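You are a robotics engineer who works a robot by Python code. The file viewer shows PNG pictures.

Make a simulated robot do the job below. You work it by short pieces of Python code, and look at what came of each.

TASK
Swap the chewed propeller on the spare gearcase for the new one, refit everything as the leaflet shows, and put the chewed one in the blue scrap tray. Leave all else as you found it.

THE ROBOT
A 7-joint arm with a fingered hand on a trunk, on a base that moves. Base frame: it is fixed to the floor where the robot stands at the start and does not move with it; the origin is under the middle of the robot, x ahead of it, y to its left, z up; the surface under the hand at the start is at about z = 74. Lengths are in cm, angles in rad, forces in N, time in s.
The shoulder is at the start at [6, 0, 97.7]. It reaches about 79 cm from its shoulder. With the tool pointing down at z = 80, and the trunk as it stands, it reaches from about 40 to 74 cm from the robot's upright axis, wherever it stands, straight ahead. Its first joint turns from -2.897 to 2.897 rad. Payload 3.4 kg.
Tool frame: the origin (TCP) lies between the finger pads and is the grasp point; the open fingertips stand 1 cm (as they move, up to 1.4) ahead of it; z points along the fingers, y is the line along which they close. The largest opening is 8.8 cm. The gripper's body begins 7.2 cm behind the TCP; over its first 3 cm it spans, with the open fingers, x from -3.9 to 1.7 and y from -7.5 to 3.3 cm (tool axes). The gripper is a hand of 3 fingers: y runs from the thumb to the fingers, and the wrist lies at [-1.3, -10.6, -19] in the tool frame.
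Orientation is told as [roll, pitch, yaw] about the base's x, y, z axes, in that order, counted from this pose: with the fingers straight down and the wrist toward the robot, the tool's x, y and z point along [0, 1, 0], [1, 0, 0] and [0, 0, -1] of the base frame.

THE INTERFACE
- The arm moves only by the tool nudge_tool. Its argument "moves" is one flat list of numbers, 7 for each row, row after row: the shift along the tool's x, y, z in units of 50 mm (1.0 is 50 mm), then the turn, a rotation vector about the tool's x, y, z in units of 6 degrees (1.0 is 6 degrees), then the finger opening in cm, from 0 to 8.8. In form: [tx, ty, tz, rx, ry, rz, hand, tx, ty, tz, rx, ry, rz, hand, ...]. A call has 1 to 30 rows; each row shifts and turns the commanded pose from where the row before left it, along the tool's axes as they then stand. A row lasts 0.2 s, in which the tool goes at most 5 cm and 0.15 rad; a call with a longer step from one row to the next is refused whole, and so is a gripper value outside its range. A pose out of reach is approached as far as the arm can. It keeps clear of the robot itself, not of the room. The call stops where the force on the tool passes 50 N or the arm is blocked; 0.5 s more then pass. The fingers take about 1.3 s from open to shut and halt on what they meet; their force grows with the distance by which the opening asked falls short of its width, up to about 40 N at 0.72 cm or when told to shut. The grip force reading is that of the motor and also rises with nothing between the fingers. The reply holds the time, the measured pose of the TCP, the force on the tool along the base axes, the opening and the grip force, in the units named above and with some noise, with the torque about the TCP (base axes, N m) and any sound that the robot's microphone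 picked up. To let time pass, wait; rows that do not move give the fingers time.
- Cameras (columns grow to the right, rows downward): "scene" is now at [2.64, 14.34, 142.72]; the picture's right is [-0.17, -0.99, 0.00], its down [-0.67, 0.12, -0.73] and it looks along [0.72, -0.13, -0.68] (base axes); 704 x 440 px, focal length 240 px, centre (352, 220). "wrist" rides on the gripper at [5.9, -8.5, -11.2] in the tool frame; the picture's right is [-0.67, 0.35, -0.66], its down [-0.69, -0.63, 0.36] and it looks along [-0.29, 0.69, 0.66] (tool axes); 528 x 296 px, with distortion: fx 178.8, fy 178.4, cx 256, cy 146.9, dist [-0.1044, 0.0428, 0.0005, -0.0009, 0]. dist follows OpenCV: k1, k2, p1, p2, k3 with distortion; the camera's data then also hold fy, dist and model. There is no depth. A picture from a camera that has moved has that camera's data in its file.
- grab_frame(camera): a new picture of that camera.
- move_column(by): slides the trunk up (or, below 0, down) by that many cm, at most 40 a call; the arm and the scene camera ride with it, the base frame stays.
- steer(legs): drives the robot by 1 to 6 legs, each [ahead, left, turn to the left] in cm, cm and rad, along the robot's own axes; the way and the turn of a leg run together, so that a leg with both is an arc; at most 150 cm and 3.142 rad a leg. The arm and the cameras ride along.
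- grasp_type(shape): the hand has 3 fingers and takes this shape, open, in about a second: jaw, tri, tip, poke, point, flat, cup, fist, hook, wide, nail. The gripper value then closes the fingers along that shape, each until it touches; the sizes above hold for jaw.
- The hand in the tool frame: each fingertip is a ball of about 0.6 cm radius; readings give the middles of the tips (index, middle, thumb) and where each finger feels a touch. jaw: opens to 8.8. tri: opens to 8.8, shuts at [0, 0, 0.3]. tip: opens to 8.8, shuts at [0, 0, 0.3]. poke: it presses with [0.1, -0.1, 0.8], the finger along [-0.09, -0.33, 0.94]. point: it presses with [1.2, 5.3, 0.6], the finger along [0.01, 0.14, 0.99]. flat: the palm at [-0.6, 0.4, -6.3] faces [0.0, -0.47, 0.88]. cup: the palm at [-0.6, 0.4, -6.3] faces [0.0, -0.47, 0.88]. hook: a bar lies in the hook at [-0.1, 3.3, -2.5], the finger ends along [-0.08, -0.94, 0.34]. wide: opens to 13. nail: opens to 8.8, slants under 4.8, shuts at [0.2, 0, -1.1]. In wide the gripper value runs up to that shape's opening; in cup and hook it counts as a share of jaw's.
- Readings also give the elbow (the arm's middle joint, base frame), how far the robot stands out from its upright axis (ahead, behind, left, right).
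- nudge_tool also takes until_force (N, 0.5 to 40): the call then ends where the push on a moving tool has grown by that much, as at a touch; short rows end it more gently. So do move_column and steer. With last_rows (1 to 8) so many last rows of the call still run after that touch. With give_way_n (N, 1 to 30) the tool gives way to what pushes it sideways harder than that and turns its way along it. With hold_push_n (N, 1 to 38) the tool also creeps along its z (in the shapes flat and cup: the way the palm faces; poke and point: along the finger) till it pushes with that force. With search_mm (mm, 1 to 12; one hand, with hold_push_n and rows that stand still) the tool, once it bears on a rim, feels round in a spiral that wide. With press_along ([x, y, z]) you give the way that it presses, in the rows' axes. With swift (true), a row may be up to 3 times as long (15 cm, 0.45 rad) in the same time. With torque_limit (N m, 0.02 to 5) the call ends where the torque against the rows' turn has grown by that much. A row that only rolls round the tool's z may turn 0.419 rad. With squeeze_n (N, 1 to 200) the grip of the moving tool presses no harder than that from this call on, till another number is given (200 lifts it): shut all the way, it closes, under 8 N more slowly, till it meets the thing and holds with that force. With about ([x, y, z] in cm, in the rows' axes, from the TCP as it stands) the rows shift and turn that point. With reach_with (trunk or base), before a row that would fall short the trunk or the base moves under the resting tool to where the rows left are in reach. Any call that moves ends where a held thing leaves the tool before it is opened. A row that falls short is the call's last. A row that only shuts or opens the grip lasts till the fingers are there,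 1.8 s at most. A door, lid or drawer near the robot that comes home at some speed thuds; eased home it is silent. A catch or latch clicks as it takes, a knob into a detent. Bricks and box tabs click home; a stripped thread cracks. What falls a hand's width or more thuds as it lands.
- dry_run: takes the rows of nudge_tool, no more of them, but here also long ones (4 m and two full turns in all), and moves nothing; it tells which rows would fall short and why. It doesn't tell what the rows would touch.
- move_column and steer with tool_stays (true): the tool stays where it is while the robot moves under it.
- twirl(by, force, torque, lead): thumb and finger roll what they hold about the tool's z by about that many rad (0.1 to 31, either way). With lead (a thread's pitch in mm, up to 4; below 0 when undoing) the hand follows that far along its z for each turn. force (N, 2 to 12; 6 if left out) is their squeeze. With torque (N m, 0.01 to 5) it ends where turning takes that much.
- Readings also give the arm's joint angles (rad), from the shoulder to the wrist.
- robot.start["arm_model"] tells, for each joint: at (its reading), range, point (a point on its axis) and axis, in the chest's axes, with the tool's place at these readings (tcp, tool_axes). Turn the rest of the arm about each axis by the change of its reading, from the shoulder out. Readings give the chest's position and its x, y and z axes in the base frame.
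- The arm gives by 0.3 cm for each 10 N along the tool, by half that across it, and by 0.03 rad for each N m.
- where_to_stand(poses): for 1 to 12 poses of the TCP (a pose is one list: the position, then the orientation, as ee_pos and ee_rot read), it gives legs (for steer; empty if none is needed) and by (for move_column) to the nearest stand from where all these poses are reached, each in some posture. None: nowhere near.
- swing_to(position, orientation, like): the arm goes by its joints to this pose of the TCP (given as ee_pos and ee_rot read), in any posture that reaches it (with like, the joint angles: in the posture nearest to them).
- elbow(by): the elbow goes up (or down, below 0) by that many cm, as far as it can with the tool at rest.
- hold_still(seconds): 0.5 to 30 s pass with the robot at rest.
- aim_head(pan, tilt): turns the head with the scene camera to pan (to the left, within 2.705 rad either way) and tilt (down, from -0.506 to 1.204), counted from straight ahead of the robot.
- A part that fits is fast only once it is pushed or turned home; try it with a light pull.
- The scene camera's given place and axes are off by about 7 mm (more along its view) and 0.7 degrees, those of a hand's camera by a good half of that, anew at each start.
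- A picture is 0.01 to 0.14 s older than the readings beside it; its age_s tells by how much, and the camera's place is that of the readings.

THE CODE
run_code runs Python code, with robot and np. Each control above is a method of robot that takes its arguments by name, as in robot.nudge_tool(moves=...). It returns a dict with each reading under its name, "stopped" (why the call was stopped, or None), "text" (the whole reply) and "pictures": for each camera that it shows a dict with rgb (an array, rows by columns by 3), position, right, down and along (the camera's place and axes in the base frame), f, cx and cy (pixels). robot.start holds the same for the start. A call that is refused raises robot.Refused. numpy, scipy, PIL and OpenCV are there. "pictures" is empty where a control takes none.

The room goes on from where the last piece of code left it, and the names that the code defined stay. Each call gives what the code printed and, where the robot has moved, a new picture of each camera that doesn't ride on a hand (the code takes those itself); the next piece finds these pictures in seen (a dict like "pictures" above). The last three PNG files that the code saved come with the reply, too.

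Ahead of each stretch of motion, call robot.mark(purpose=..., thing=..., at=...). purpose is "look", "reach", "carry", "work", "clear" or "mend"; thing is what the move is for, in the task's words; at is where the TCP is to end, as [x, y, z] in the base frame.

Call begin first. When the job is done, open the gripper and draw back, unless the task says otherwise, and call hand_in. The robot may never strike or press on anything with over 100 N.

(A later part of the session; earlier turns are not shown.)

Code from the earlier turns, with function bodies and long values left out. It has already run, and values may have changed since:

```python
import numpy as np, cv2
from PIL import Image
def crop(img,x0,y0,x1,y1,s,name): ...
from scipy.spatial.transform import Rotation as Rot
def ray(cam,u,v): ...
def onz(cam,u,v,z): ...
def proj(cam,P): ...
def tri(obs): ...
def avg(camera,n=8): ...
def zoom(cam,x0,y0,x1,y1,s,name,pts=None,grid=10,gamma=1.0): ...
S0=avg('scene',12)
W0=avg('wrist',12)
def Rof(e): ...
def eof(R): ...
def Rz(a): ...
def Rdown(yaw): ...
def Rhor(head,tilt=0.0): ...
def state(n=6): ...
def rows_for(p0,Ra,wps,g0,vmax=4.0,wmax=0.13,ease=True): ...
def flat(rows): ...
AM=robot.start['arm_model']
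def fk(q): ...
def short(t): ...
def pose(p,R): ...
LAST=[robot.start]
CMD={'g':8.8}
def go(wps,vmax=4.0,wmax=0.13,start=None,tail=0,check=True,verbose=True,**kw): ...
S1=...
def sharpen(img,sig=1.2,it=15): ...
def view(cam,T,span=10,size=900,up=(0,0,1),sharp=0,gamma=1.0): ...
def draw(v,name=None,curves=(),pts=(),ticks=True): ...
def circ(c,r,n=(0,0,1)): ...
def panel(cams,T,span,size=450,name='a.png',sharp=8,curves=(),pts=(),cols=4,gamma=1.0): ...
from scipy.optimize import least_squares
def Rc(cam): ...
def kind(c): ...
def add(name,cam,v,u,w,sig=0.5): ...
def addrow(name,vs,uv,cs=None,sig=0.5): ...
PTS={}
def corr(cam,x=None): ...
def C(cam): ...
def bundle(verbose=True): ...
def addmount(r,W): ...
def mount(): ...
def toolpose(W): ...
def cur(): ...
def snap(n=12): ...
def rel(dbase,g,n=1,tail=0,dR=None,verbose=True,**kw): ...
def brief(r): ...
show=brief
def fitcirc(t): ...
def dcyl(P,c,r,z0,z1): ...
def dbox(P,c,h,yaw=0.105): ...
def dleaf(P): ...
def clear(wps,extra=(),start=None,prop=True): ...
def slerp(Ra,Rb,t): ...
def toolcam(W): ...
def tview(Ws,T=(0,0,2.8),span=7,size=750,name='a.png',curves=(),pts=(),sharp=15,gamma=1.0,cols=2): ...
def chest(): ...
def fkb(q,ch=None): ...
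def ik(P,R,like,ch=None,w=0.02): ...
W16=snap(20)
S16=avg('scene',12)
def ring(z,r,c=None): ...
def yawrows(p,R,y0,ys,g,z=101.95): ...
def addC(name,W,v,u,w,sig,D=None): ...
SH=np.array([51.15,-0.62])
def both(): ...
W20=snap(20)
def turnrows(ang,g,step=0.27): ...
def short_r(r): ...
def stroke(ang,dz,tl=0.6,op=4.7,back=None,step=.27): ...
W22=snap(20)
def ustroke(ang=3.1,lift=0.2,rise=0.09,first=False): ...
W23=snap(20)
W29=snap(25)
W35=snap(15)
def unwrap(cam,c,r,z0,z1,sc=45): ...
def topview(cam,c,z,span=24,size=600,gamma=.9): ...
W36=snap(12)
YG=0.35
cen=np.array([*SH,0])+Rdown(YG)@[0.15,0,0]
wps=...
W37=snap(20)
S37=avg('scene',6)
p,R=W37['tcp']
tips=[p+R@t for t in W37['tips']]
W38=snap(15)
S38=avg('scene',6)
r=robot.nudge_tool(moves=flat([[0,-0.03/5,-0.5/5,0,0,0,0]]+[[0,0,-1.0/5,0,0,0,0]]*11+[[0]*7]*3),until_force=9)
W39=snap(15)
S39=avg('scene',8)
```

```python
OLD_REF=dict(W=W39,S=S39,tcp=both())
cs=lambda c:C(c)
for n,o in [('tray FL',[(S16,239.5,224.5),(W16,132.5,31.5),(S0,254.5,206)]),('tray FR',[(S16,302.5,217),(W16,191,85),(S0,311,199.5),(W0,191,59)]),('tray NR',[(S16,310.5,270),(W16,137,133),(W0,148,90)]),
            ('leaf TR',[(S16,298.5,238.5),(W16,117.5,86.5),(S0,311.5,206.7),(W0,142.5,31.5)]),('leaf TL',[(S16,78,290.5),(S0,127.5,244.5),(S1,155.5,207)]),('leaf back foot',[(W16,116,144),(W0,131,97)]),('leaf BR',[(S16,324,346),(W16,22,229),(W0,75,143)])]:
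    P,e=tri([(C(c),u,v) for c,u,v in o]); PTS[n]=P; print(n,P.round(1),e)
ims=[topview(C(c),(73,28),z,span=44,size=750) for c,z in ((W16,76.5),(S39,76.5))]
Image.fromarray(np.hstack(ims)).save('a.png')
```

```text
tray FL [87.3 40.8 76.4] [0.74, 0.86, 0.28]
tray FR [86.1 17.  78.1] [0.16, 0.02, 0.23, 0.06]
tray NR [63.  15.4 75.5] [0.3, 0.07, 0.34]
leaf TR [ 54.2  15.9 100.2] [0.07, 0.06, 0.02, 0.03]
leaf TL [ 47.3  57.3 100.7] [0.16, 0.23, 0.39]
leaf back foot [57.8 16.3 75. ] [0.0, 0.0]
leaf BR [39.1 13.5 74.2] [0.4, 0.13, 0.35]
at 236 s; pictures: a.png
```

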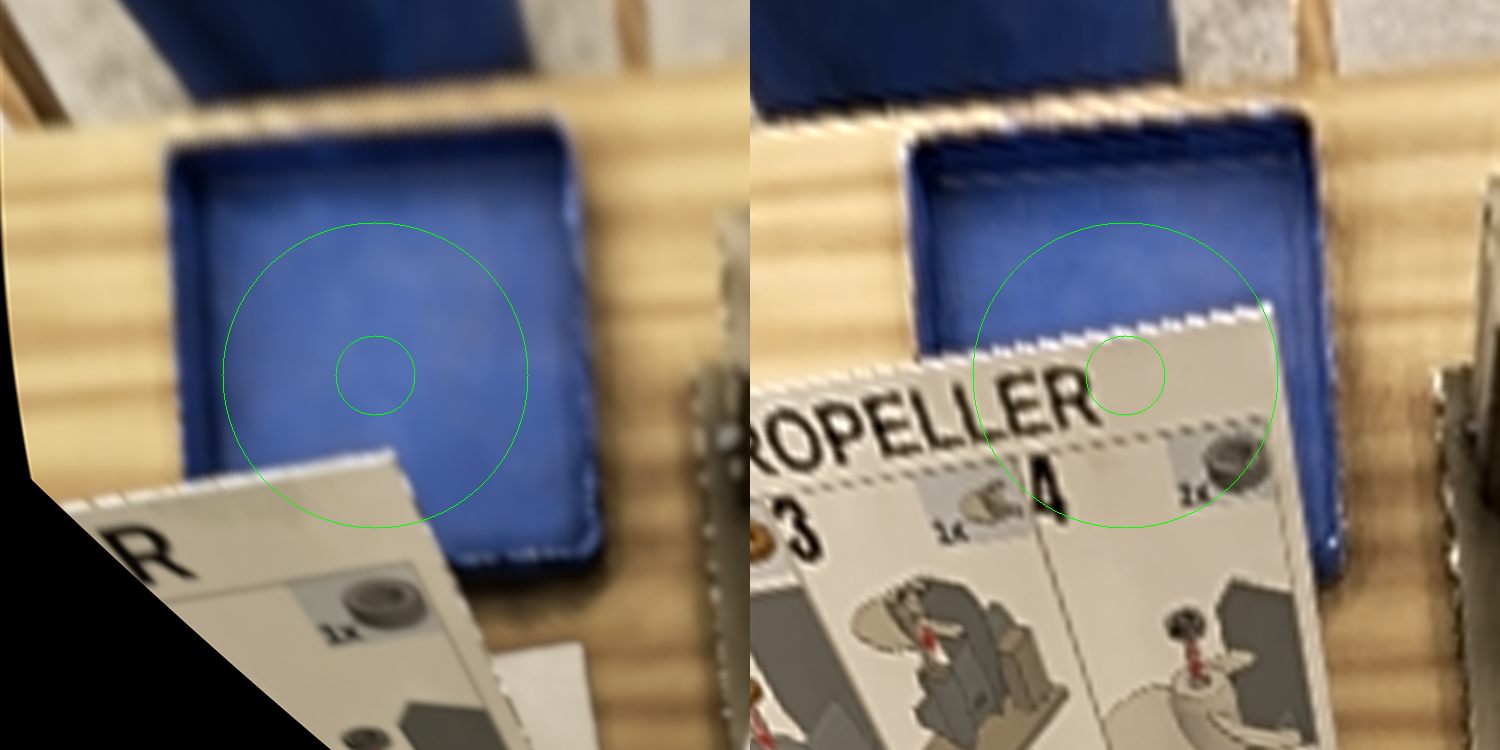

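```python
def segdist(a,b,c,d,n=25):
    s=np.linspace(0,1,n)[:,None];A=a+(b-a)*s; s=np.linspace(0,1,120)[:,None];B=c+(d-c)*s
    return np.linalg.norm(A[:,None]-B[None],axis=2).min()
LTR,LTL,LBR=PTS['leaf TR'],PTS['leaf TL'],PTS['leaf BR']
def armclear(q,ch):
    p,R,pts=fkb(q,ch); el,j5,wr,j7=pts[3],pts[4],pts[5],pts[6]
    cam=p+R@[5.9,-8.5,-11.2]
    links=[(el,j5),(j5,wr),(wr,j7),(j7,p+R@[-1,0,-8]),(cam,cam)]
    edges=dict(top=(LTR,LTL),side=(LTR,LBR),back=(LTR,PTS['leaf back foot']),plate=(np.array([62.,-4,102]),np.array([61.5,4,102])),shaft=(np.array([*SH,95]),np.array([*SH,104.5])))
    return {k:round(min(segdist(a,b,*e) for a,b in links),1) for k,e in edges.items()},el.round(0)
qc=np.array(LAST[0]['joint angles']); c0,A0=chest()
TR=np.array([73,26.8,81.2])
for dz in (0,8,14):
  for yw in (0.35,0.6,0.85):
    ch=(c0+[0,0,dz],A0)
    for q3 in (0,-0.5,0.5):
        like=np.array([-.5-q3*.6,0.9,q3,0.9,0,.5,0])
        lo=np.array(AM['range'])[:,0];hi=np.array(AM['range'])[:,1]
        def f(q):
            p,Rq,_=fkb(q,ch); return np.r_[(p-TR),30*Rot.from_matrix(Rq@Rdown(yw).T).as_rotvec(),3*(q[2]-q3),.005*(q-like)]
        s=least_squares(f,like,bounds=(lo,hi))
        print(dz,yw,q3,s.x.round(2),round(np.linalg.norm(s.fun[:6]),2),*armclear(s.x,ch))
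```

```text
0 0.35 0 [-0.5   0.95 -0.    1.05 -0.19  0.51  0.29] 0.0 {'top': np.float64(4.3), 'side': np.float64(4.6), 'back': np.float64(4.6), 'plate': np.float64(15.0), 'shaft': np.float64(14.6)} [ 37.   8. 110.]
0 0.35 -0.5 [-0.77  1.01 -0.5   1.05  0.51  0.54 -0.09] 0.0 {'top': np.float64(3.7), 'side': np.float64(5.0), 'back': np.float64(5.0), 'plate': np.float64(16.6), 'shaft': np.float64(18.1)} [ 35.  12. 109.]
0 0.35 0.5 [-0.24  1.01  0.5   1.05 -0.83  0.61  0.6 ] 0.0 {'top': np.float64(4.3), 'side': np.float64(4.3), 'back': np.float64(4.3), 'plate': np.float64(12.8), 'shaft': np.float64(10.5)} [ 40.   4. 109.]
0 0.6 0 [-0.45  0.97  0.    1.02  0.18  0.52 -0.27] 0.0 {'top': np.float64(4.7), 'side': np.float64(4.7), 'back': np.float64(4.7), 'plate': np.float64(12.9), 'shaft': np.float64(13.0)} [ 38.   7. 110.]
0 0.6 -0.5 [-0.71  1.02 -0.5   1.02  0.81  0.61 -0.58] 0.0 {'top': np.float64(4.0), 'side': np.float64(4.2), 'back': np.float64(4.2), 'plate': np.float64(14.4), 'shaft': np.float64(16.4)} [ 36.  11. 109.]
0 0.6 0.5 [-0.2   1.02  0.5   1.02 -0.51  0.55  0.09] 0.0 {'top': np.float64(5.2), 'side': np.float64(5.2), 'back': np.float64(5.2), 'plate': np.float64(10.8), 'shaft': np.float64(9.0)} [ 40.   3. 109.]
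0 0.85 0 [-0.41  1.03  0.    0.91  0.44  0.65 -0.72] 0.0 {'top': np.float64(5.5), 'side': np.float64(5.5), 'back': np.float64(5.5), 'plate': np.float64(10.9), 'shaft': np.float64(11.3)} [ 39.   6. 108.]
0 0.85 -0.5 [-0.64  1.08 -0.5   0.91  0.99  0.77 -0.92] 0.0 {'top': np.float64(4.2), 'side': np.float64(4.2), 'back': np.float64(4.2), 'plate': np.float64(12.5), 'shaft': np.float64(14.7)} [ 38.  10. 107.]
0 0.85 0.5 [-0.18  1.08  0.5   0.91 -0.2   0.63 -0.43] 0.0 {'top': np.float64(6.5), 'side': np.float64(6.5), 'back': np.float64(6.5), 'plate': np.float64(8.9), 'shaft': np.float64(7.6)} [ 41.   2. 107.]
8 0.35 0 [-0.5   1.11 -0.    1.03 -0.26  0.37  0.36] 0.0 {'top': np.float64(5.6), 'side': np.float64(6.0), 'back': np.float64(6.0), 'plate': np.float64(15.3), 'shaft': np.float64(15.9)} [ 39.   8. 114.]
8 0.35 -0.5 [-0.76  1.17 -0.5   1.03  0.65  0.41 -0.17] 0.0 {'top': np.float64(4.9), 'side': np.float64(6.1), 'back': np.float64(6.1), 'plate': np.float64(16.9), 'shaft': np.float64(19.1)} [ 37.  13. 113.]
8 0.35 0.5 [-0.25  1.17  0.5   1.03 -1.03  0.5   0.75] 0.0 {'top': np.float64(5.6), 'side': np.float64(5.6), 'back': np.float64(5.6), 'plate': np.float64(13.0), 'shaft': np.float64(11.6)} [ 41.   4. 113.]
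8 0.6 0 [-0.45  1.13  0.    1.    0.23  0.38 -0.34] 0.0 {'top': np.float64(6.1), 'side': np.float64(6.1), 'back': np.float64(6.1), 'plate': np.float64(13.2), 'shaft': np.float64(14.3)} [ 40.   7. 114.]
8 0.6 -0.5 [-0.71  1.19 -0.5   1.    1.    0.5  -0.72] 0.0 {'top': np.float64(5.3), 'side': np.float64(5.6), 'back': np.float64(5.6), 'plate': np.float64(14.7), 'shaft': np.float64(17.4)} [ 37.  12. 113.]
8 0.6 0.5 [-0.2   1.19  0.5   1.   -0.65  0.43  0.17] 0.0 {'top': np.float64(6.4), 'side': np.float64(6.4), 'back': np.float64(6.4), 'plate': np.float64(11.0), 'shaft': np.float64(10.3)} [ 42.   3. 113.]
8 0.85 0 [-0.41  1.19  0.    0.89  0.53  0.53 -0.83] 0.0 {'top': np.float64(6.8), 'side': np.float64(6.8), 'back': np.float64(6.8), 'plate': np.float64(11.3), 'shaft': np.float64(12.6)} [ 40.   7. 112.]
8 0.85 -0.5 [-0.64  1.24 -0.5   0.89  1.15  0.67 -1.05] 0.0 {'top': np.float64(5.7), 'side': np.float64(5.7), 'back': np.float64(5.7), 'plate': np.float64(12.7), 'shaft': np.float64(15.7)} [ 39.  10. 111.]
8 0.85 0.5 [-0.18  1.24  0.5   0.89 -0.23  0.5  -0.46] 0.0 {'top': np.float64(7.5), 'side': np.float64(7.5), 'back': np.float64(7.5), 'plate': np.float64(9.2), 'shaft': np.float64(8.8)} [ 42.   3. 111.]
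14 0.35 0 [-0.5   1.27 -0.    0.93 -0.31  0.31  0.42] 0.0 {'top': np.float64(6.2), 'side': np.float64(6.6), 'back': np.float64(6.6), 'plate': np.float64(15.5), 'shaft': np.float64(16.7)} [ 40.   9. 116.]
14 0.35 -0.5 [-0.75  1.33 -0.5   0.93  0.74  0.35 -0.2 ] 0.0 {'top': np.float64(5.5), 'side': np.float64(6.6), 'back': np.float64(6.6), 'plate': np.float64(17.0), 'shaft': np.float64(19.5)} [ 37.  13. 115.]
14 0.35 0.5 [-0.26  1.33  0.5   0.94 -1.15  0.45  0.84] 0.0 {'top': np.float64(6.2), 'side': np.float64(6.2), 'back': np.float64(6.2), 'plate': np.float64(13.3), 'shaft': np.float64(12.6)} [ 42.   5. 115.]
14 0.6 0 [-0.45  1.29  0.    0.9   0.28  0.32 -0.39] 0.0 {'top': np.float64(6.7), 'side': np.float64(6.7), 'back': np.float64(6.7), 'plate': np.float64(13.4), 'shaft': np.float64(15.1)} [ 41.   8. 116.]
14 0.6 -0.5 [-0.69  1.35 -0.5   0.9   1.12  0.45 -0.79] 0.0 {'top': np.float64(6.0), 'side': np.float64(6.2), 'back': np.float64(6.2), 'plate': np.float64(14.8), 'shaft': np.float64(17.8)} [ 38.  12. 114.]
14 0.6 0.5 [-0.22  1.35  0.5   0.9  -0.73  0.36  0.2 ] 0.0 {'top': np.float64(6.9), 'side': np.float64(6.9), 'back': np.float64(6.9), 'plate': np.float64(11.3), 'shaft': np.float64(11.3)} [ 42.   4. 114.]
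14 0.85 0 [-0.41  1.35  0.    0.78  0.59  0.48 -0.89] 0.0 {'top': np.float64(7.3), 'side': np.float64(7.3), 'back': np.float64(7.3), 'plate': np.float64(11.4), 'shaft': np.float64(13.3)} [ 41.   7. 114.]
14 0.85 -0.5 [-0.61  1.4  -0.5   0.78  1.24  0.62 -1.1 ] 0.0 {'top': np.float64(6.3), 'side': np.float64(6.3), 'back': np.float64(6.3), 'plate': np.float64(12.8), 'shaft': np.float64(15.9)} [ 40.  10. 113.]
14 0.85 0.5 [-0.21  1.4   0.5   0.78 -0.23  0.45 -0.51] 0.0 {'top': np.float64(7.9), 'side': np.float64(7.9), 'back': np.float64(7.9), 'plate': np.float64(9.6), 'shaft': np.float64(9.9)} [ 42.   3. 113.]
at 236 s; pictures: none, as the robot has not moved
```

```python
robot.mark(purpose='carry',thing='chewed propeller to the blue scrap tray',at=[73,26.8,81.2])
r=robot.move_column(by=12); LAST[0]=r; short_r(r)
p,R=both()
YT=0.7
wps=[([64,14,119],Rdown(.55),0),([72.5,25.8,108],Rdown(YT),0),([73,26.8,99],Rdown(YT),0),([73,26.8,89],Rdown(YT),0)]
r=go(wps,start=(p,R),vmax=3.5,verbose=False); short_r(r); print(r['joint angles'],r['elbow'],r['chest position'])
print(armclear(np.array(r['joint angles']),chest()))
q,e=ik(TR,Rdown(YT),np.array(r['joint angles'])); print(q.round(2),e,armclear(q,chest()))
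W40=snap(10); S40=avg('scene',6)
zoom(S40,215,150,415,350,4.5,'a.png',grid=20)
panel([C(W40)],[73,26.8,80],45,850,'b.png',sharp=5,curves=[ring(74.4,9,(73,26.8))])
zoom(S40,340,215,410,325,9,'c.png')
```

```text
None t 238.3 pos [51.28, -0.51, 125.21] yaw 0.351 F [0.5, -0.2, -5.8] M [0.03, -0.01, 0.01] w 4.1 24.4 heard None
None t 243.0 pos [72.98, 26.62, 89.3] yaw 0.695 F [0.6, 0.2, -5.3] M [0.02, 0.02, 0.03] w 4.1 23.7 heard None
[-0.511, 1.056, -0.154, 0.995, 0.552, 0.517, -0.621] [38.68, 8.0, 119.58] [11.1, -3.54, 109.47]
({'top': np.float64(10.0), 'side': np.float64(12.6), 'back': np.float64(12.6), 'plate': np.float64(15.7), 'shaft': np.float64(18.1)}, array([ 39.,   8., 119.]))
[-0.48  1.25 -0.09  0.91  0.58  0.4  -0.69] 6.4158516857652306e-06 ({'top': np.float64(6.6), 'side': np.float64(6.6), 'back': np.float64(6.6), 'plate': np.float64(12.8), 'shaft': np.float64(14.8)}, array([ 40.,   8., 115.]))
tcp [72.96 26.65 89.09] rpy [-0.0006  0.0025  0.6952]
at 243 s; pictures: scene, a.png, b.png, c.png
```

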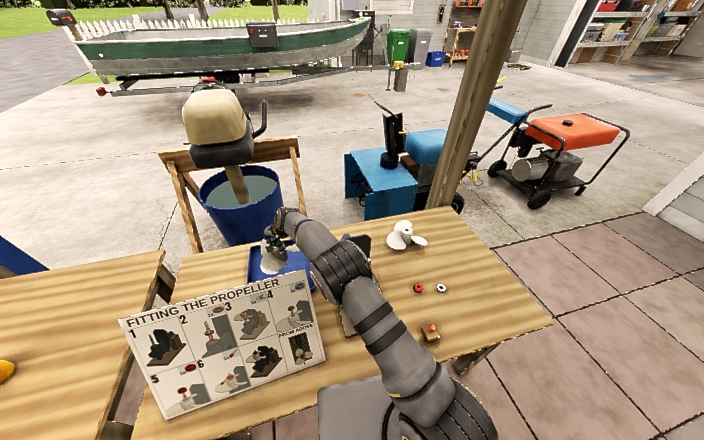

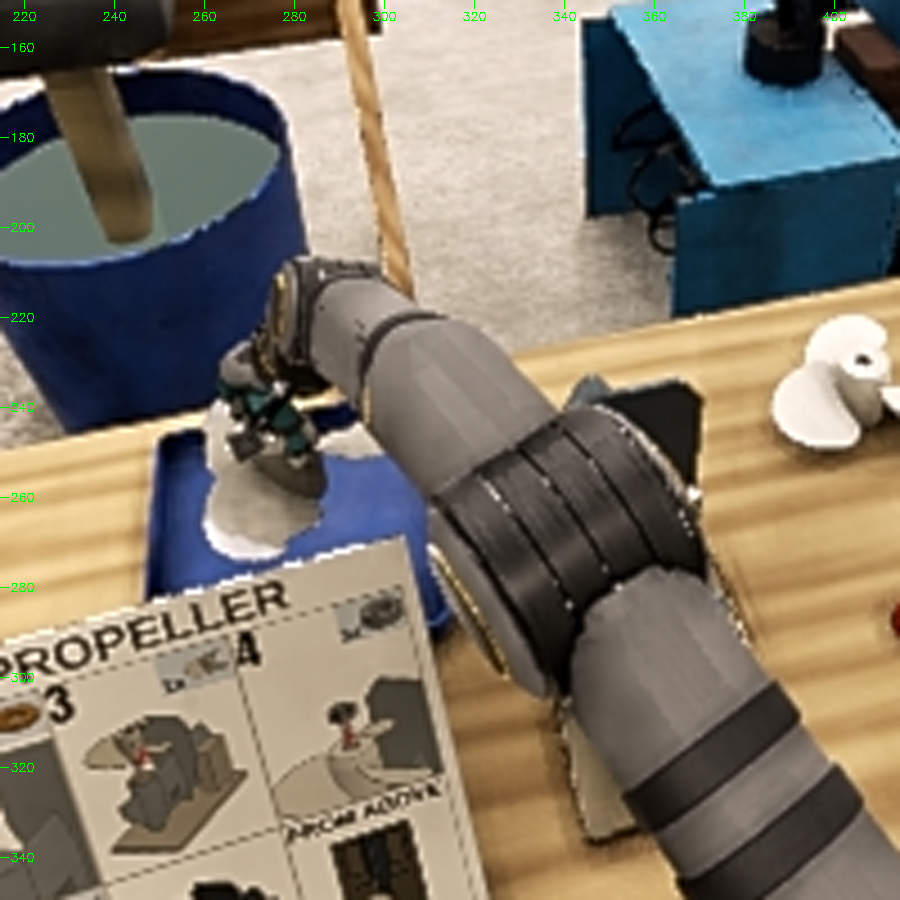

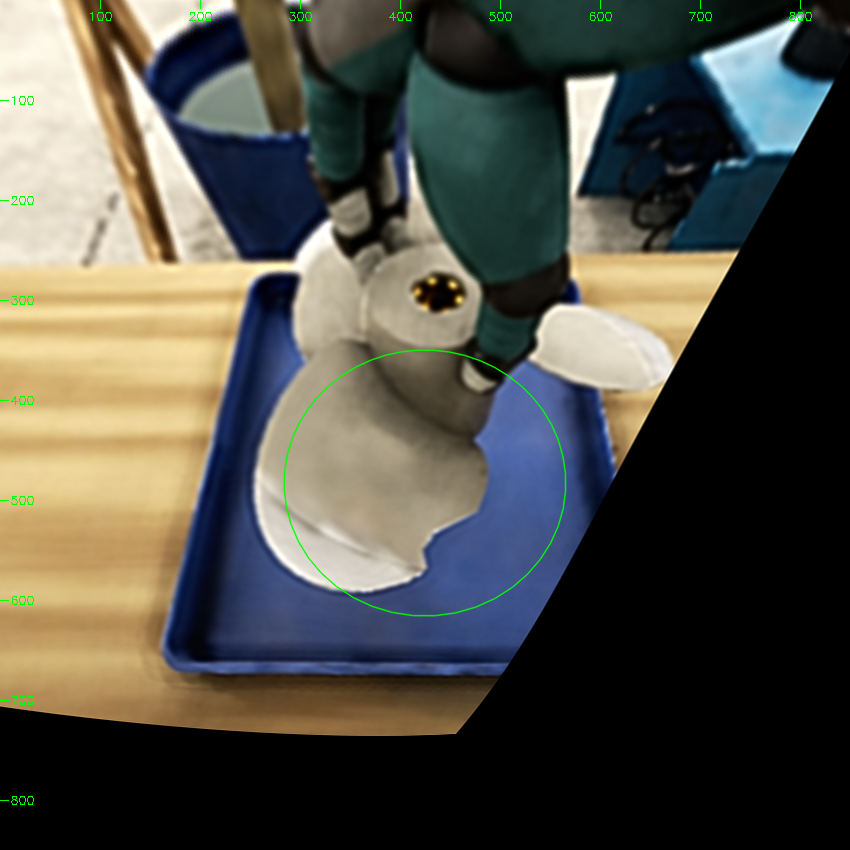

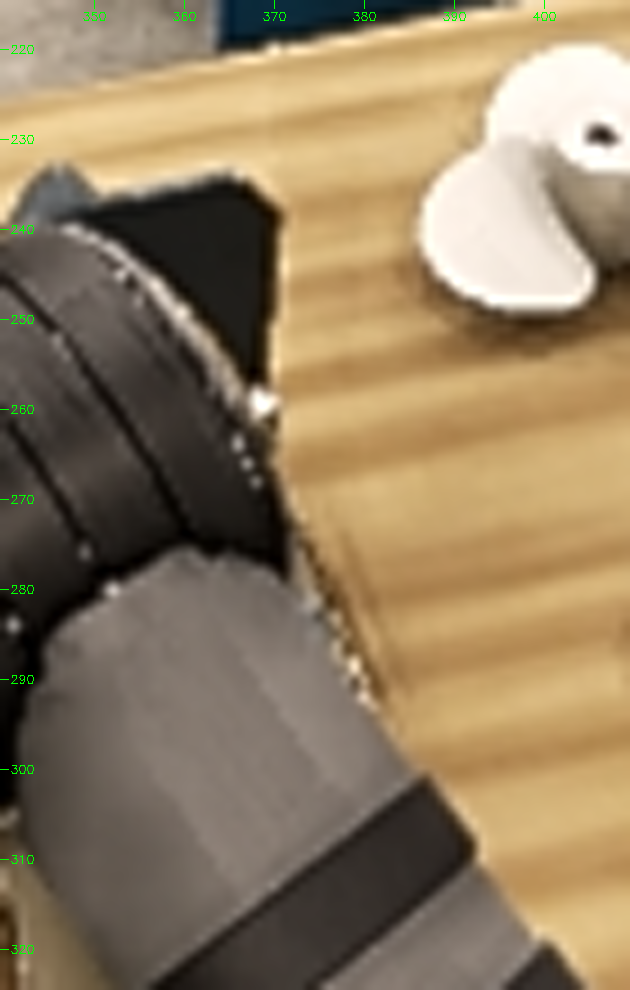

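```python
r=rel([0.3,0.1,-5.5],0,n=4,verbose=False); short_r(r)
r=rel([0,0,-3.5],0,n=14,until_force=3.5); 
print(armclear(np.array(r['joint angles']),chest()))
W41=snap(10)
panel([C(W41)],[73,26.8,77],32,850,'b.png',sharp=5,curves=[ring(74.4,9,(73.3,26.8))])
```

```text
None t 244.5 pos [73.4, 26.77, 83.64] yaw 0.695 F [0.1, -0.3, -4.3] M [0.01, 0.02, -0.02] w 4.1 24.0 heard None
stopped: stopped in row 14: the force on the tool changed by as much as was asked; the commanded pose now lies on the row's line, as far along as the tool got
clock: 247.8
ee_pos: [73.49, 26.77, 81.01]
ee_rot: [-0.002, 0.0, 0.695]
force: [-0.6, 0.5, -2.9]
moment: [0.04, -0.01, 0.01]
grip_width: 4.1
grasp_force: 24.2
fingertips: [[0.48, 2.85, 0.44], [-0.89, 3.04, 0.29], [-0.04, -2.86, 0.38]]
touch: [[0.39, 2.6, 0.38], [-0.94, 2.7, 0.3], [-0.09, -2.63, 0.23]]
joint angles: [-0.473, 1.274, -0.091, 0.864, 0.559, 0.421, -0.668]
stops so far: 1
stopped in row 14: the force on the tool changed by as much as was asked; the commanded pose now lies on the row's line, as far along as the tool got
({'top': np.float64(6.6), 'side': np.float64(6.6), 'back': np.float64(6.6), 'plate': np.float64(12.6), 'shaft': np.float64(14.4)}, array([ 40.,   8., 114.]))
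tcp [73.43 26.81 81.01] rpy [-0.0025 -0.0011  0.6963]
at 248 s; pictures: scene, b.png
```

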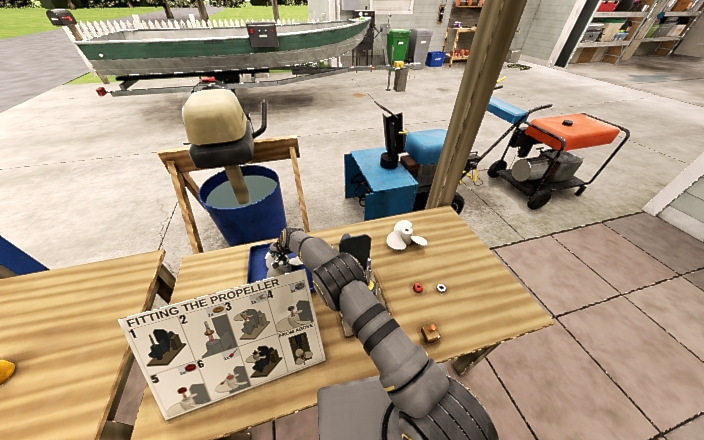

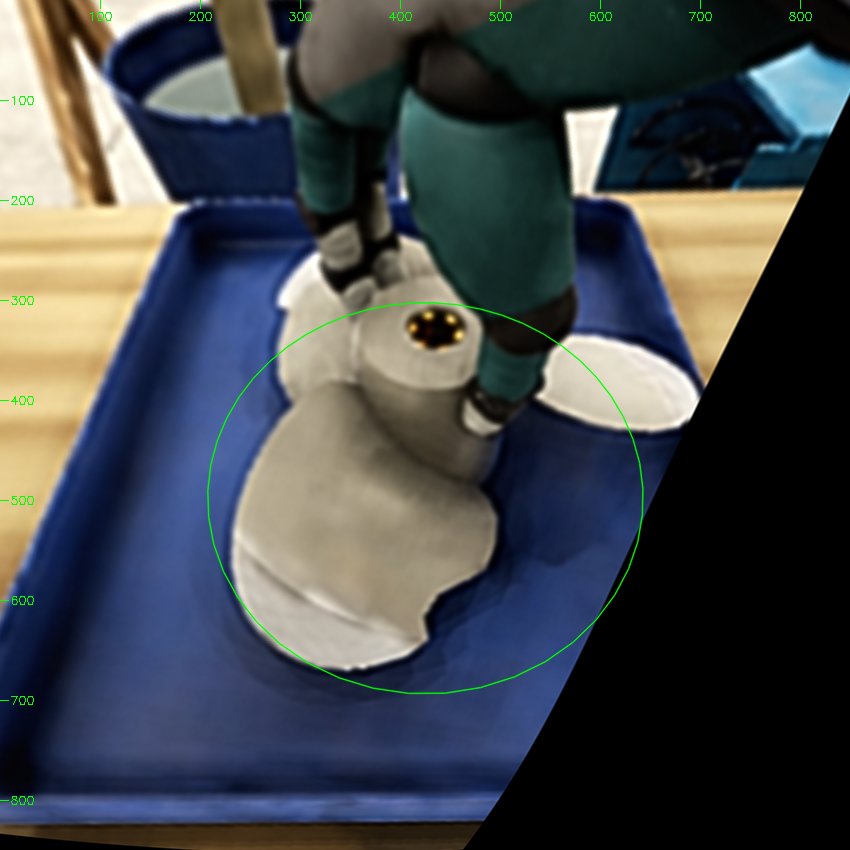

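```python
robot.mark(purpose='clear',thing='chewed propeller in the scrap tray',at=[73.4,26.8,86])
r=robot.nudge_tool(moves=flat([[0,0,0.05/5,0,0,0,5.6],[0,0,0,0,0,0,6.3],[0,0,-.1,0,0,0,6.6],[0,0,-.35,0,0,0,6.6],[0,0,-.55,0,0,0,6.6]])); LAST[0]=r; CMD['g']=6.6; short_r(r)
W42=snap(10)
robot.mark(purpose='reach',thing='new propeller',at=[81.5,-25.6,80.6])
p,R=both()
wps=[([72.5,26,103],Rdown(.65),6.6),([72,20,110],Rdown(.55),6.6),([75,3,110],Rdown(.3),6.6),([80,-12.6,103],Rdown(.1),6.6)]
r=go(wps,start=(p,R),verbose=False)
if r:
    short_r(r); S42=avg('scene',6)
    r=robot.steer(legs=[[0,-13,0]]); LAST[0]=r; print(r['stopped']); print(r['text'])
    W43=snap(15); S43=avg('scene',6)
    panel([C(W42),C(S42)],[73,26.8,77],36,750,'a.png',sharp=5)
    panel([C(W43),C(S43)],[81.5,-25.6,79],24,850,'b.png',sharp=10,curves=[ring(81.2,2.2,(81.3,-25.4))],gamma=1.3)
```

```text
None t 250.4 pos [73.57, 26.78, 85.89] yaw 0.695 F [-0.3, 0.5, -0.2] M [-0.01, 0.02, -0.03] w 6.56 0.0 heard None
tcp [73.39 26.76 85.92] rpy [-0.0023  0.0011  0.6961]
None t 254.3 pos [80.16, -12.82, 102.89] yaw 0.108 F [-0.3, -0.3, 0.6] M [-0.01, 0.02, 0.01] w 6.56 0.1 heard None
None
clock: 255.9
ee_pos: [80.15, -25.67, 102.8]
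ee_rot: [0.002, -0.004, 0.108]
force: [-0.6, -0.7, -0.3]
moment: [0.01, -0.01, -0.01]
grip_width: 6.56
grasp_force: 0.0
shape: jaw
fingertips: [[0.53, 3.81, 0.38], [-0.91, 3.91, 0.38], [-0.03, -3.92, 0.2]]
joint angles: [0.072, 0.929, -0.339, 0.805, 0.607, 0.867, -0.565]
elbow: [39.72, -19.26, 122.49]
trunk travel left (down, up): [-56.9, 2.1]
robot x, y, heading: [10.94, -16.7, -0.0]
stands out: [75.3, 26.5, 27.4, 27.4]
chest position: [11.13, -16.54, 109.5]
chest axes: [[1.0, -0.0001, -0.0002], [0.0001, 1.0, -0.0001], [0.0002, 0.0001, 1.0]]
head pan, tilt: [-0.173, 0.75]
stops so far: 1
tcp [ 80.1  -25.65 102.88] rpy [ 0.002  -0.0025  0.1081]
at 256 s; pictures: scene, a.png, b.png
```

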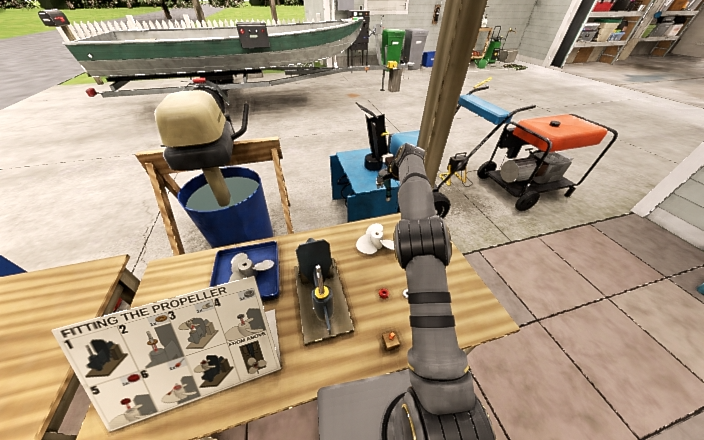

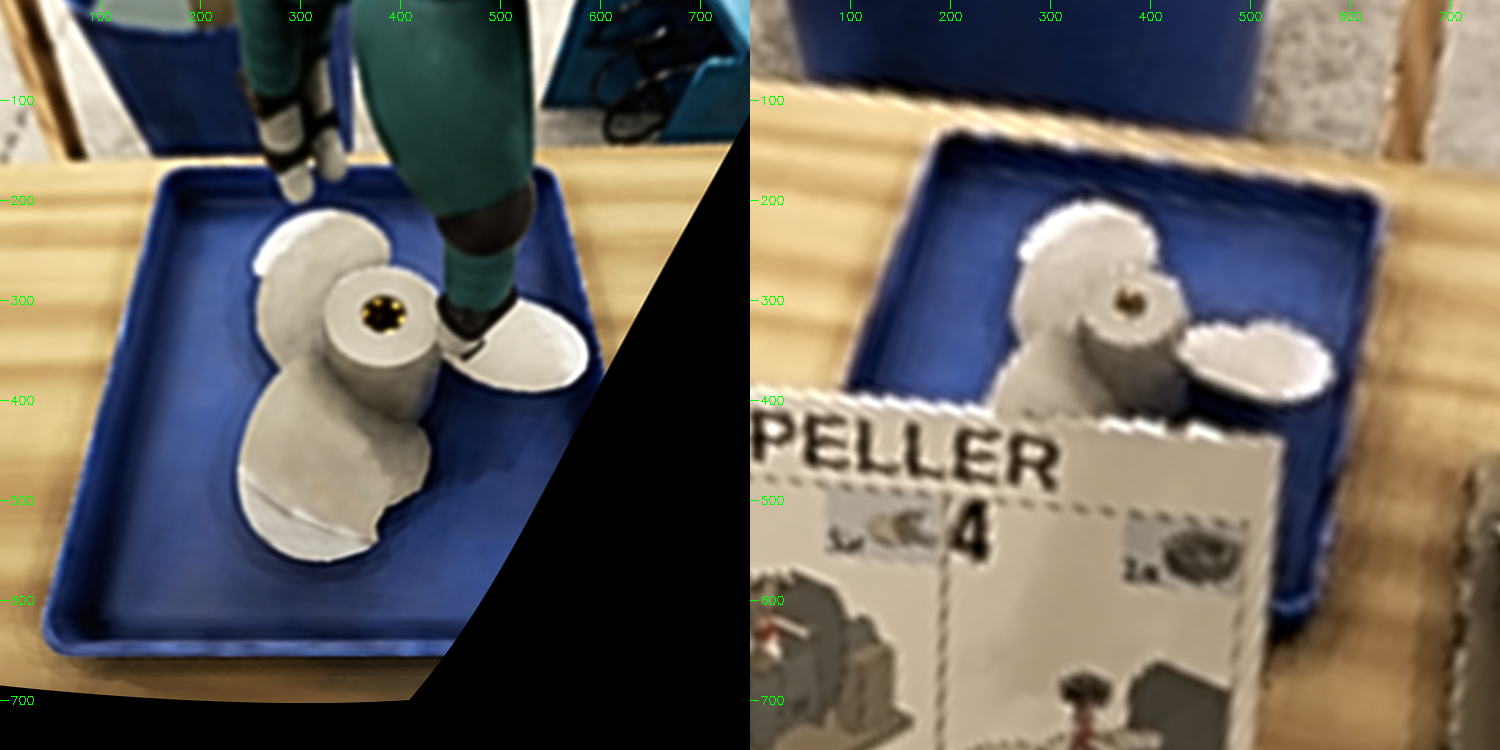

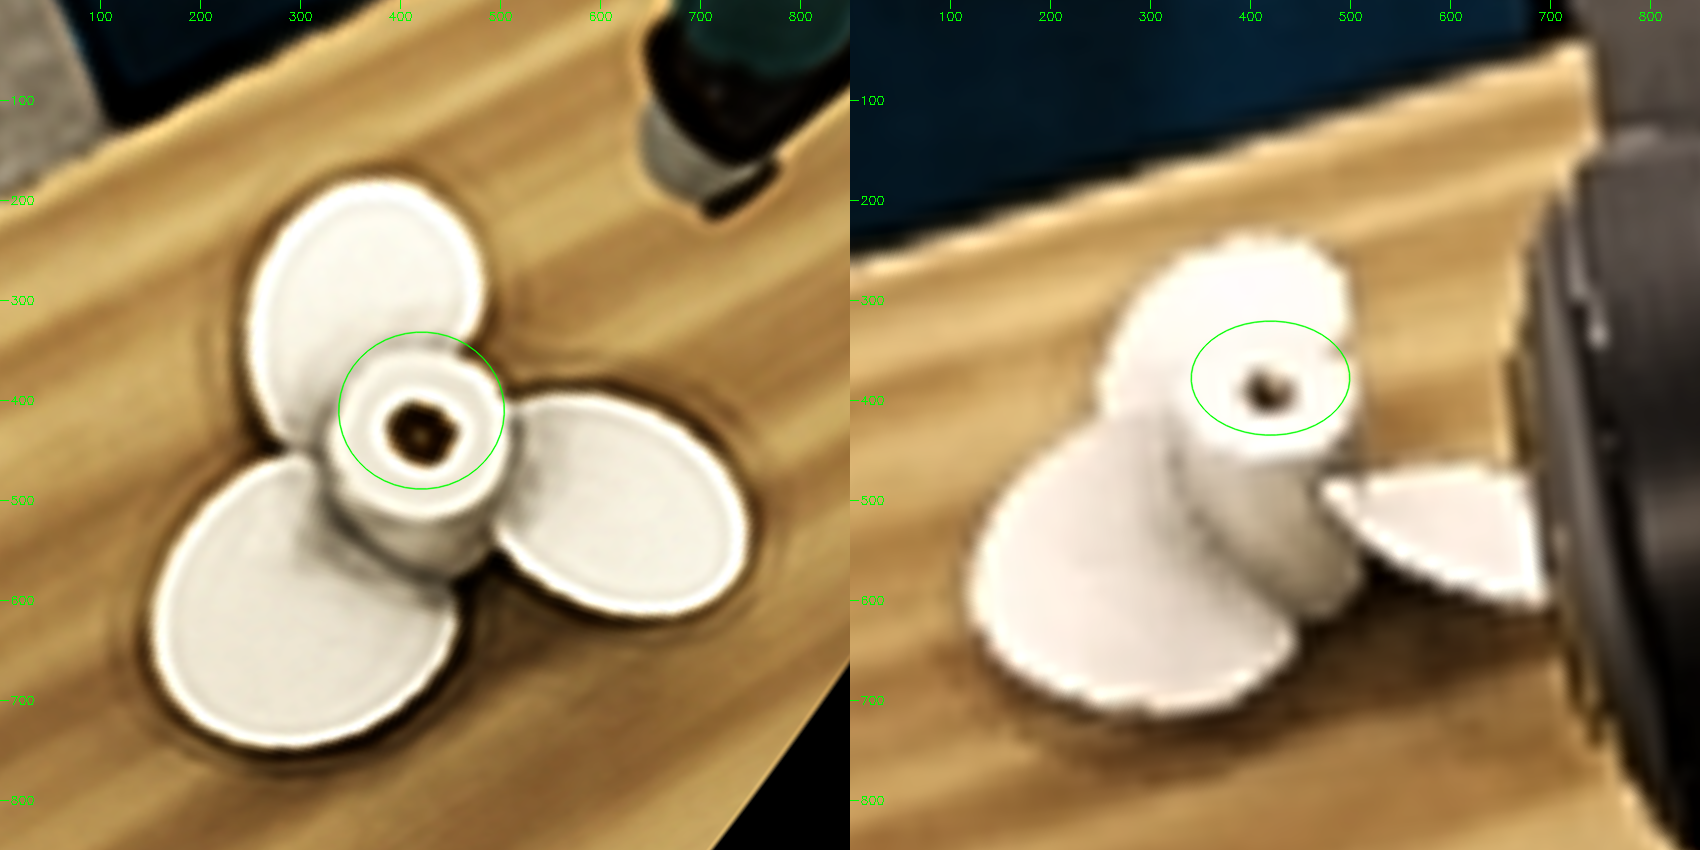

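```python
addC('newhole',W43,view(C(W43),[81.5,-25.6,79],24,850),422,433,.4)
addC('newhole',S43,view(C(S43),[81.5,-25.6,79],24,850),418,390,.3)
add('newhole',S40,S40,406.2,229.4,.3)
vv=view(C(W20),[*SH,102],10,850); addC('shafttop',W20,vv,423,257,1.0)
vv=view(C(W22),[*SH,102],8,850); addC('shafttop',W22,vv,419,229,1.0)
vv=view(C(W23),[*SH,102],8,850); addC('shafttop',W23,vv,428,229,1.0)
vv=view(C(W29),[*SH,101.0],8,850); addC('shafttop',W29,vv,430,148,1.0)
bundle()
NP=PTS['newhole'].copy()
def polar(img):
    m=img.shape[0]//2
    for a in range(0,360,30):
        c,s=np.cos(np.radians(a)),np.sin(np.radians(a)); cv2.line(img,(int(m-s*m*.2),int(m-c*m*.2)),(int(m-s*m*.9),int(m-c*m*.9)),(0,160,255),1); cv2.putText(img,str(a),(int(m-s*m*.93)-10,int(m-c*m*.93)),0,.45,(0,0,255),1)
    return img
ims=[polar(topview(C(W43),NP[:2],NP[2]-1.8,size=750)),polar(topview(C(W16),SH,97.9,size=750))]
Image.fromarray(np.hstack(ims)).save('a.png')
panel([C(S42),C(S43)],[*SH,98],20,800,'b.png',gamma=.8)
```

```text
w [ 0.1095 -0.2986  0.2739 -0.0078  0.0068  0.0018] [0.0357 0.0499 0.1331 0.0013 0.0012 0.0024]
s [ 0.1626 -0.24    1.0293 -0.0083  0.0061  0.0006] [0.1461 0.1401 0.2642 0.0019 0.0019 0.0028]
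greenlabel [ 692.97 -227.29   66.68] [62.98 21.91  5.99] [0.1, 0.5, 0.1, 0.3]
greylabel [ 707.27 -292.84   65.48] [64.95 28.23  6.1 ] [0.1, 0.2, 0.2, 0.1]
bluebin [ 739.2  -348.98   23.6 ] [77.53 38.22 11.41] [0.1, 0.1, 0.2, 0.2]
rust [536.33 -97.14   2.14] [41.01  8.32 10.02] [0.1, 0.1, 0.0, 0.2]
yellow [177.25 -56.1   80.  ] [6.83 2.67 2.1 ] [0.4, 0.3, 0.5, 0.5]
bluecorner [148.07 -62.22  53.24] [6.5  3.45 3.59] [0.3, 0.3, 0.3]
bluecorner2 [147.94 -29.63  51.5 ] [9.2  2.48 5.59] [0.2, 0.2, 0.2]
newhole [ 80.8  -25.17  81.02] [0.12 0.09 0.14] [0.2, 0.3, 0.3, 0.1, 0.5, 0.5, 1.3, 0.2, 0.2, 0.1]
shafttop [ 51.14  -0.67 104.48] [0.04 0.04 0.04] [0.2, 0.3, 0.3, 0.1, 1.1, 0.3, 0.4, 0.6, 0.6, 1.5, 1.7, 0.1, 0.8, 0.3, 0.3]
hend [ 47.43  -1.06 103.48] [0.16 0.07 0.1 ] [0.2, 0.1, 0.2, 0.0]
block [ 41.01 -19.93  76.21] [0.24 0.19 0.59] [0.1, 0.3, 0.1]
baseR [46.14 -9.19 74.71] [0.34 0.27 0.71] [0.3, 0.7, 0.3, 0.4, 1.4]
plateL1 [62.77  5.6  98.03] [0.85 0.14 0.41] [0.4, 0.4, 0.2]
plateL2 [ 63.72   3.78 100.24] [0.8  0.17 0.36] [0.4, 0.9, 0.7]
tip10 [ 42.14  -4.29 104.35] [0.17 0.13 0.09] [0.1]
tip11 [ 42.08  -4.24 102.97] [0.16 0.13 0.1 ] [0.1]
tip12 [ 41.33   1.06 103.87] [0.22 0.12 0.15] [0.4, 0.4]
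bcN [ 38.78 -18.17  76.11] [0.32 0.25 0.97] [0.3, 1.2, 0.3]
bcL [ 42.97 -17.78  75.74] [0.5  0.25 1.02] [0.5, 0.8, 0.5]
bcR [ 38.9  -21.89  76.89] [0.45 0.57 1.36] [0.6, 0.9, 0.4]
baseL [44.58  6.56 75.  ] [0.17 0.17 0.44] [0.2, 0.8, 1.1, 0.1]
baseFL [75.24  9.55 74.16] [0.78 0.2  1.  ] [0.3, 0.3, 0.0]
at 256 s; pictures: a.png, b.png
```

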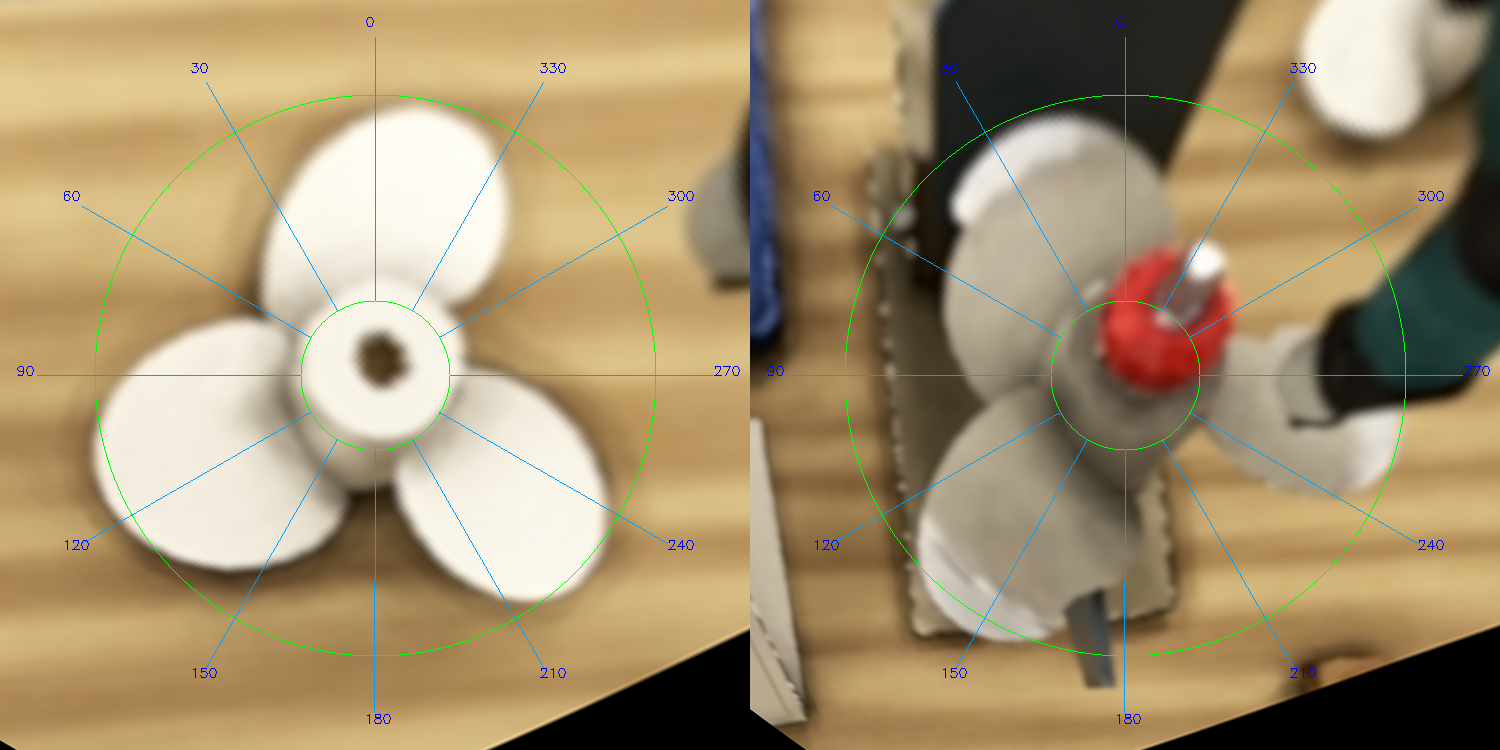

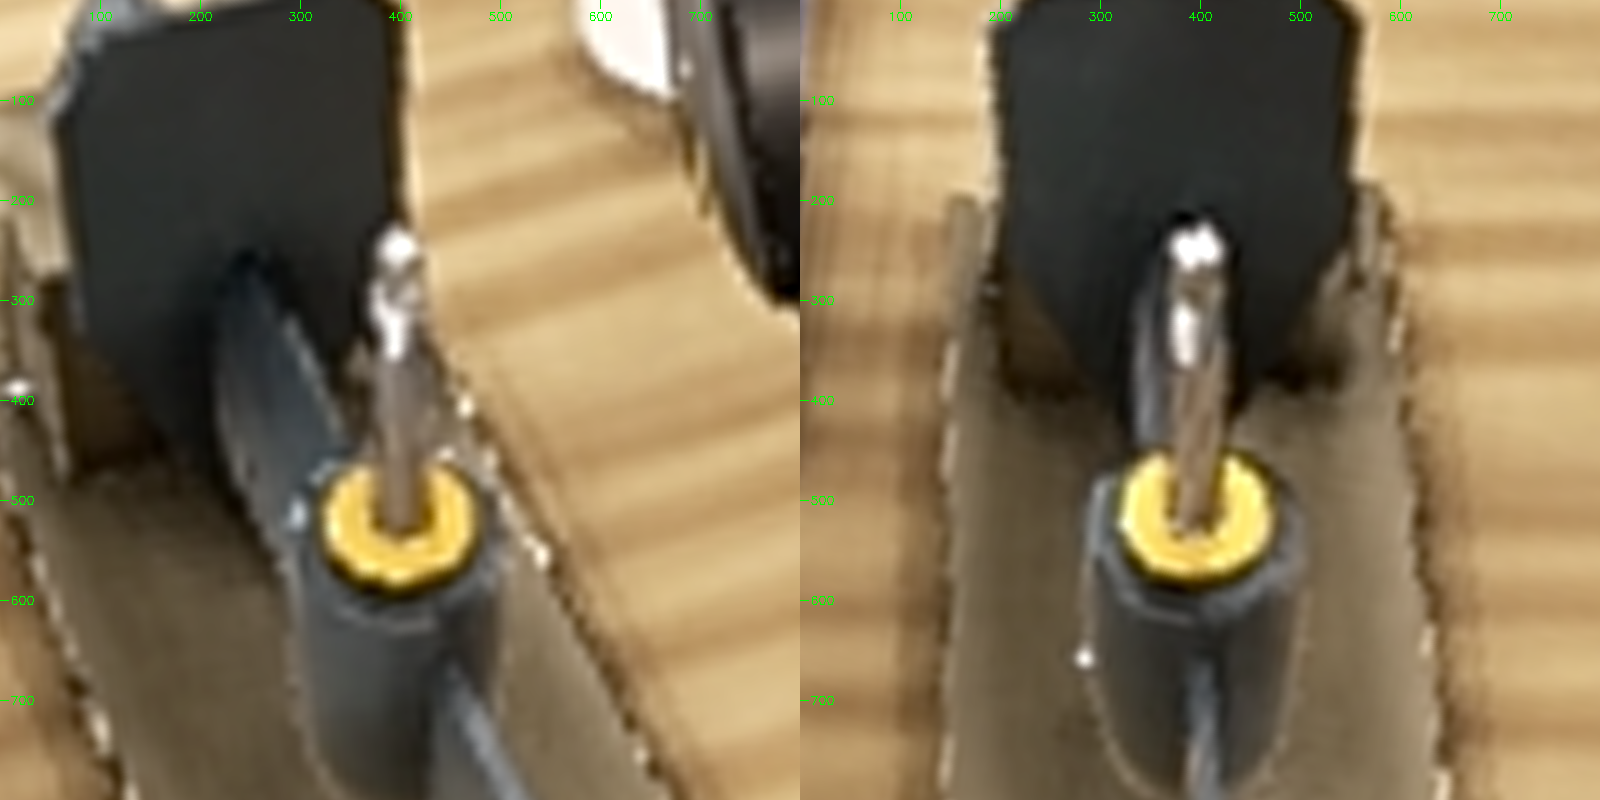

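```python
YN=-0.26
cn=np.array([NP[0],NP[1],0])+Rdown(YN)@[0.2,0,0]
robot.mark(purpose='reach',thing='new propeller',at=[float(cn[0]),float(cn[1]),80.45])
r=go([([cn[0],cn[1],90],Rdown(YN),6.6),([cn[0],cn[1],84.0],Rdown(YN),6.6)],start=both(),verbose=False); short_r(r)
W44=snap(20)
panel([C(W44)],[NP[0],NP[1],80],12,850,'a.png',sharp=15,curves=[ring(81.05,2.3,NP[:2]),ring(81.05,.9,NP[:2])],gamma=1.3)
ims=[topview(C(W44),NP[:2],81.05,span=6,size=750,gamma=.8),topview(C(W42),(73.55,26.6),81.55,span=6,size=750,gamma=.8)]
Image.fromarray(np.hstack([polar(i) for i in ims])).save('b.png')
print(both()[0],cn)
```

```text
None t 257.6 pos [80.75, -24.8, 84.21] yaw -0.259 F [-1.0, 0.9, 0.3] M [-0.01, 0.04, -0.01] w 6.56 0.0 heard None
tcp [ 80.74 -24.88  84.09] rpy [-0.0013  0.0036 -0.2591]
[ 80.74705357 -24.84058204  84.15144871] [ 80.85502463 -24.97637082   0.        ]
at 258 s; pictures: scene, a.png, b.png
```

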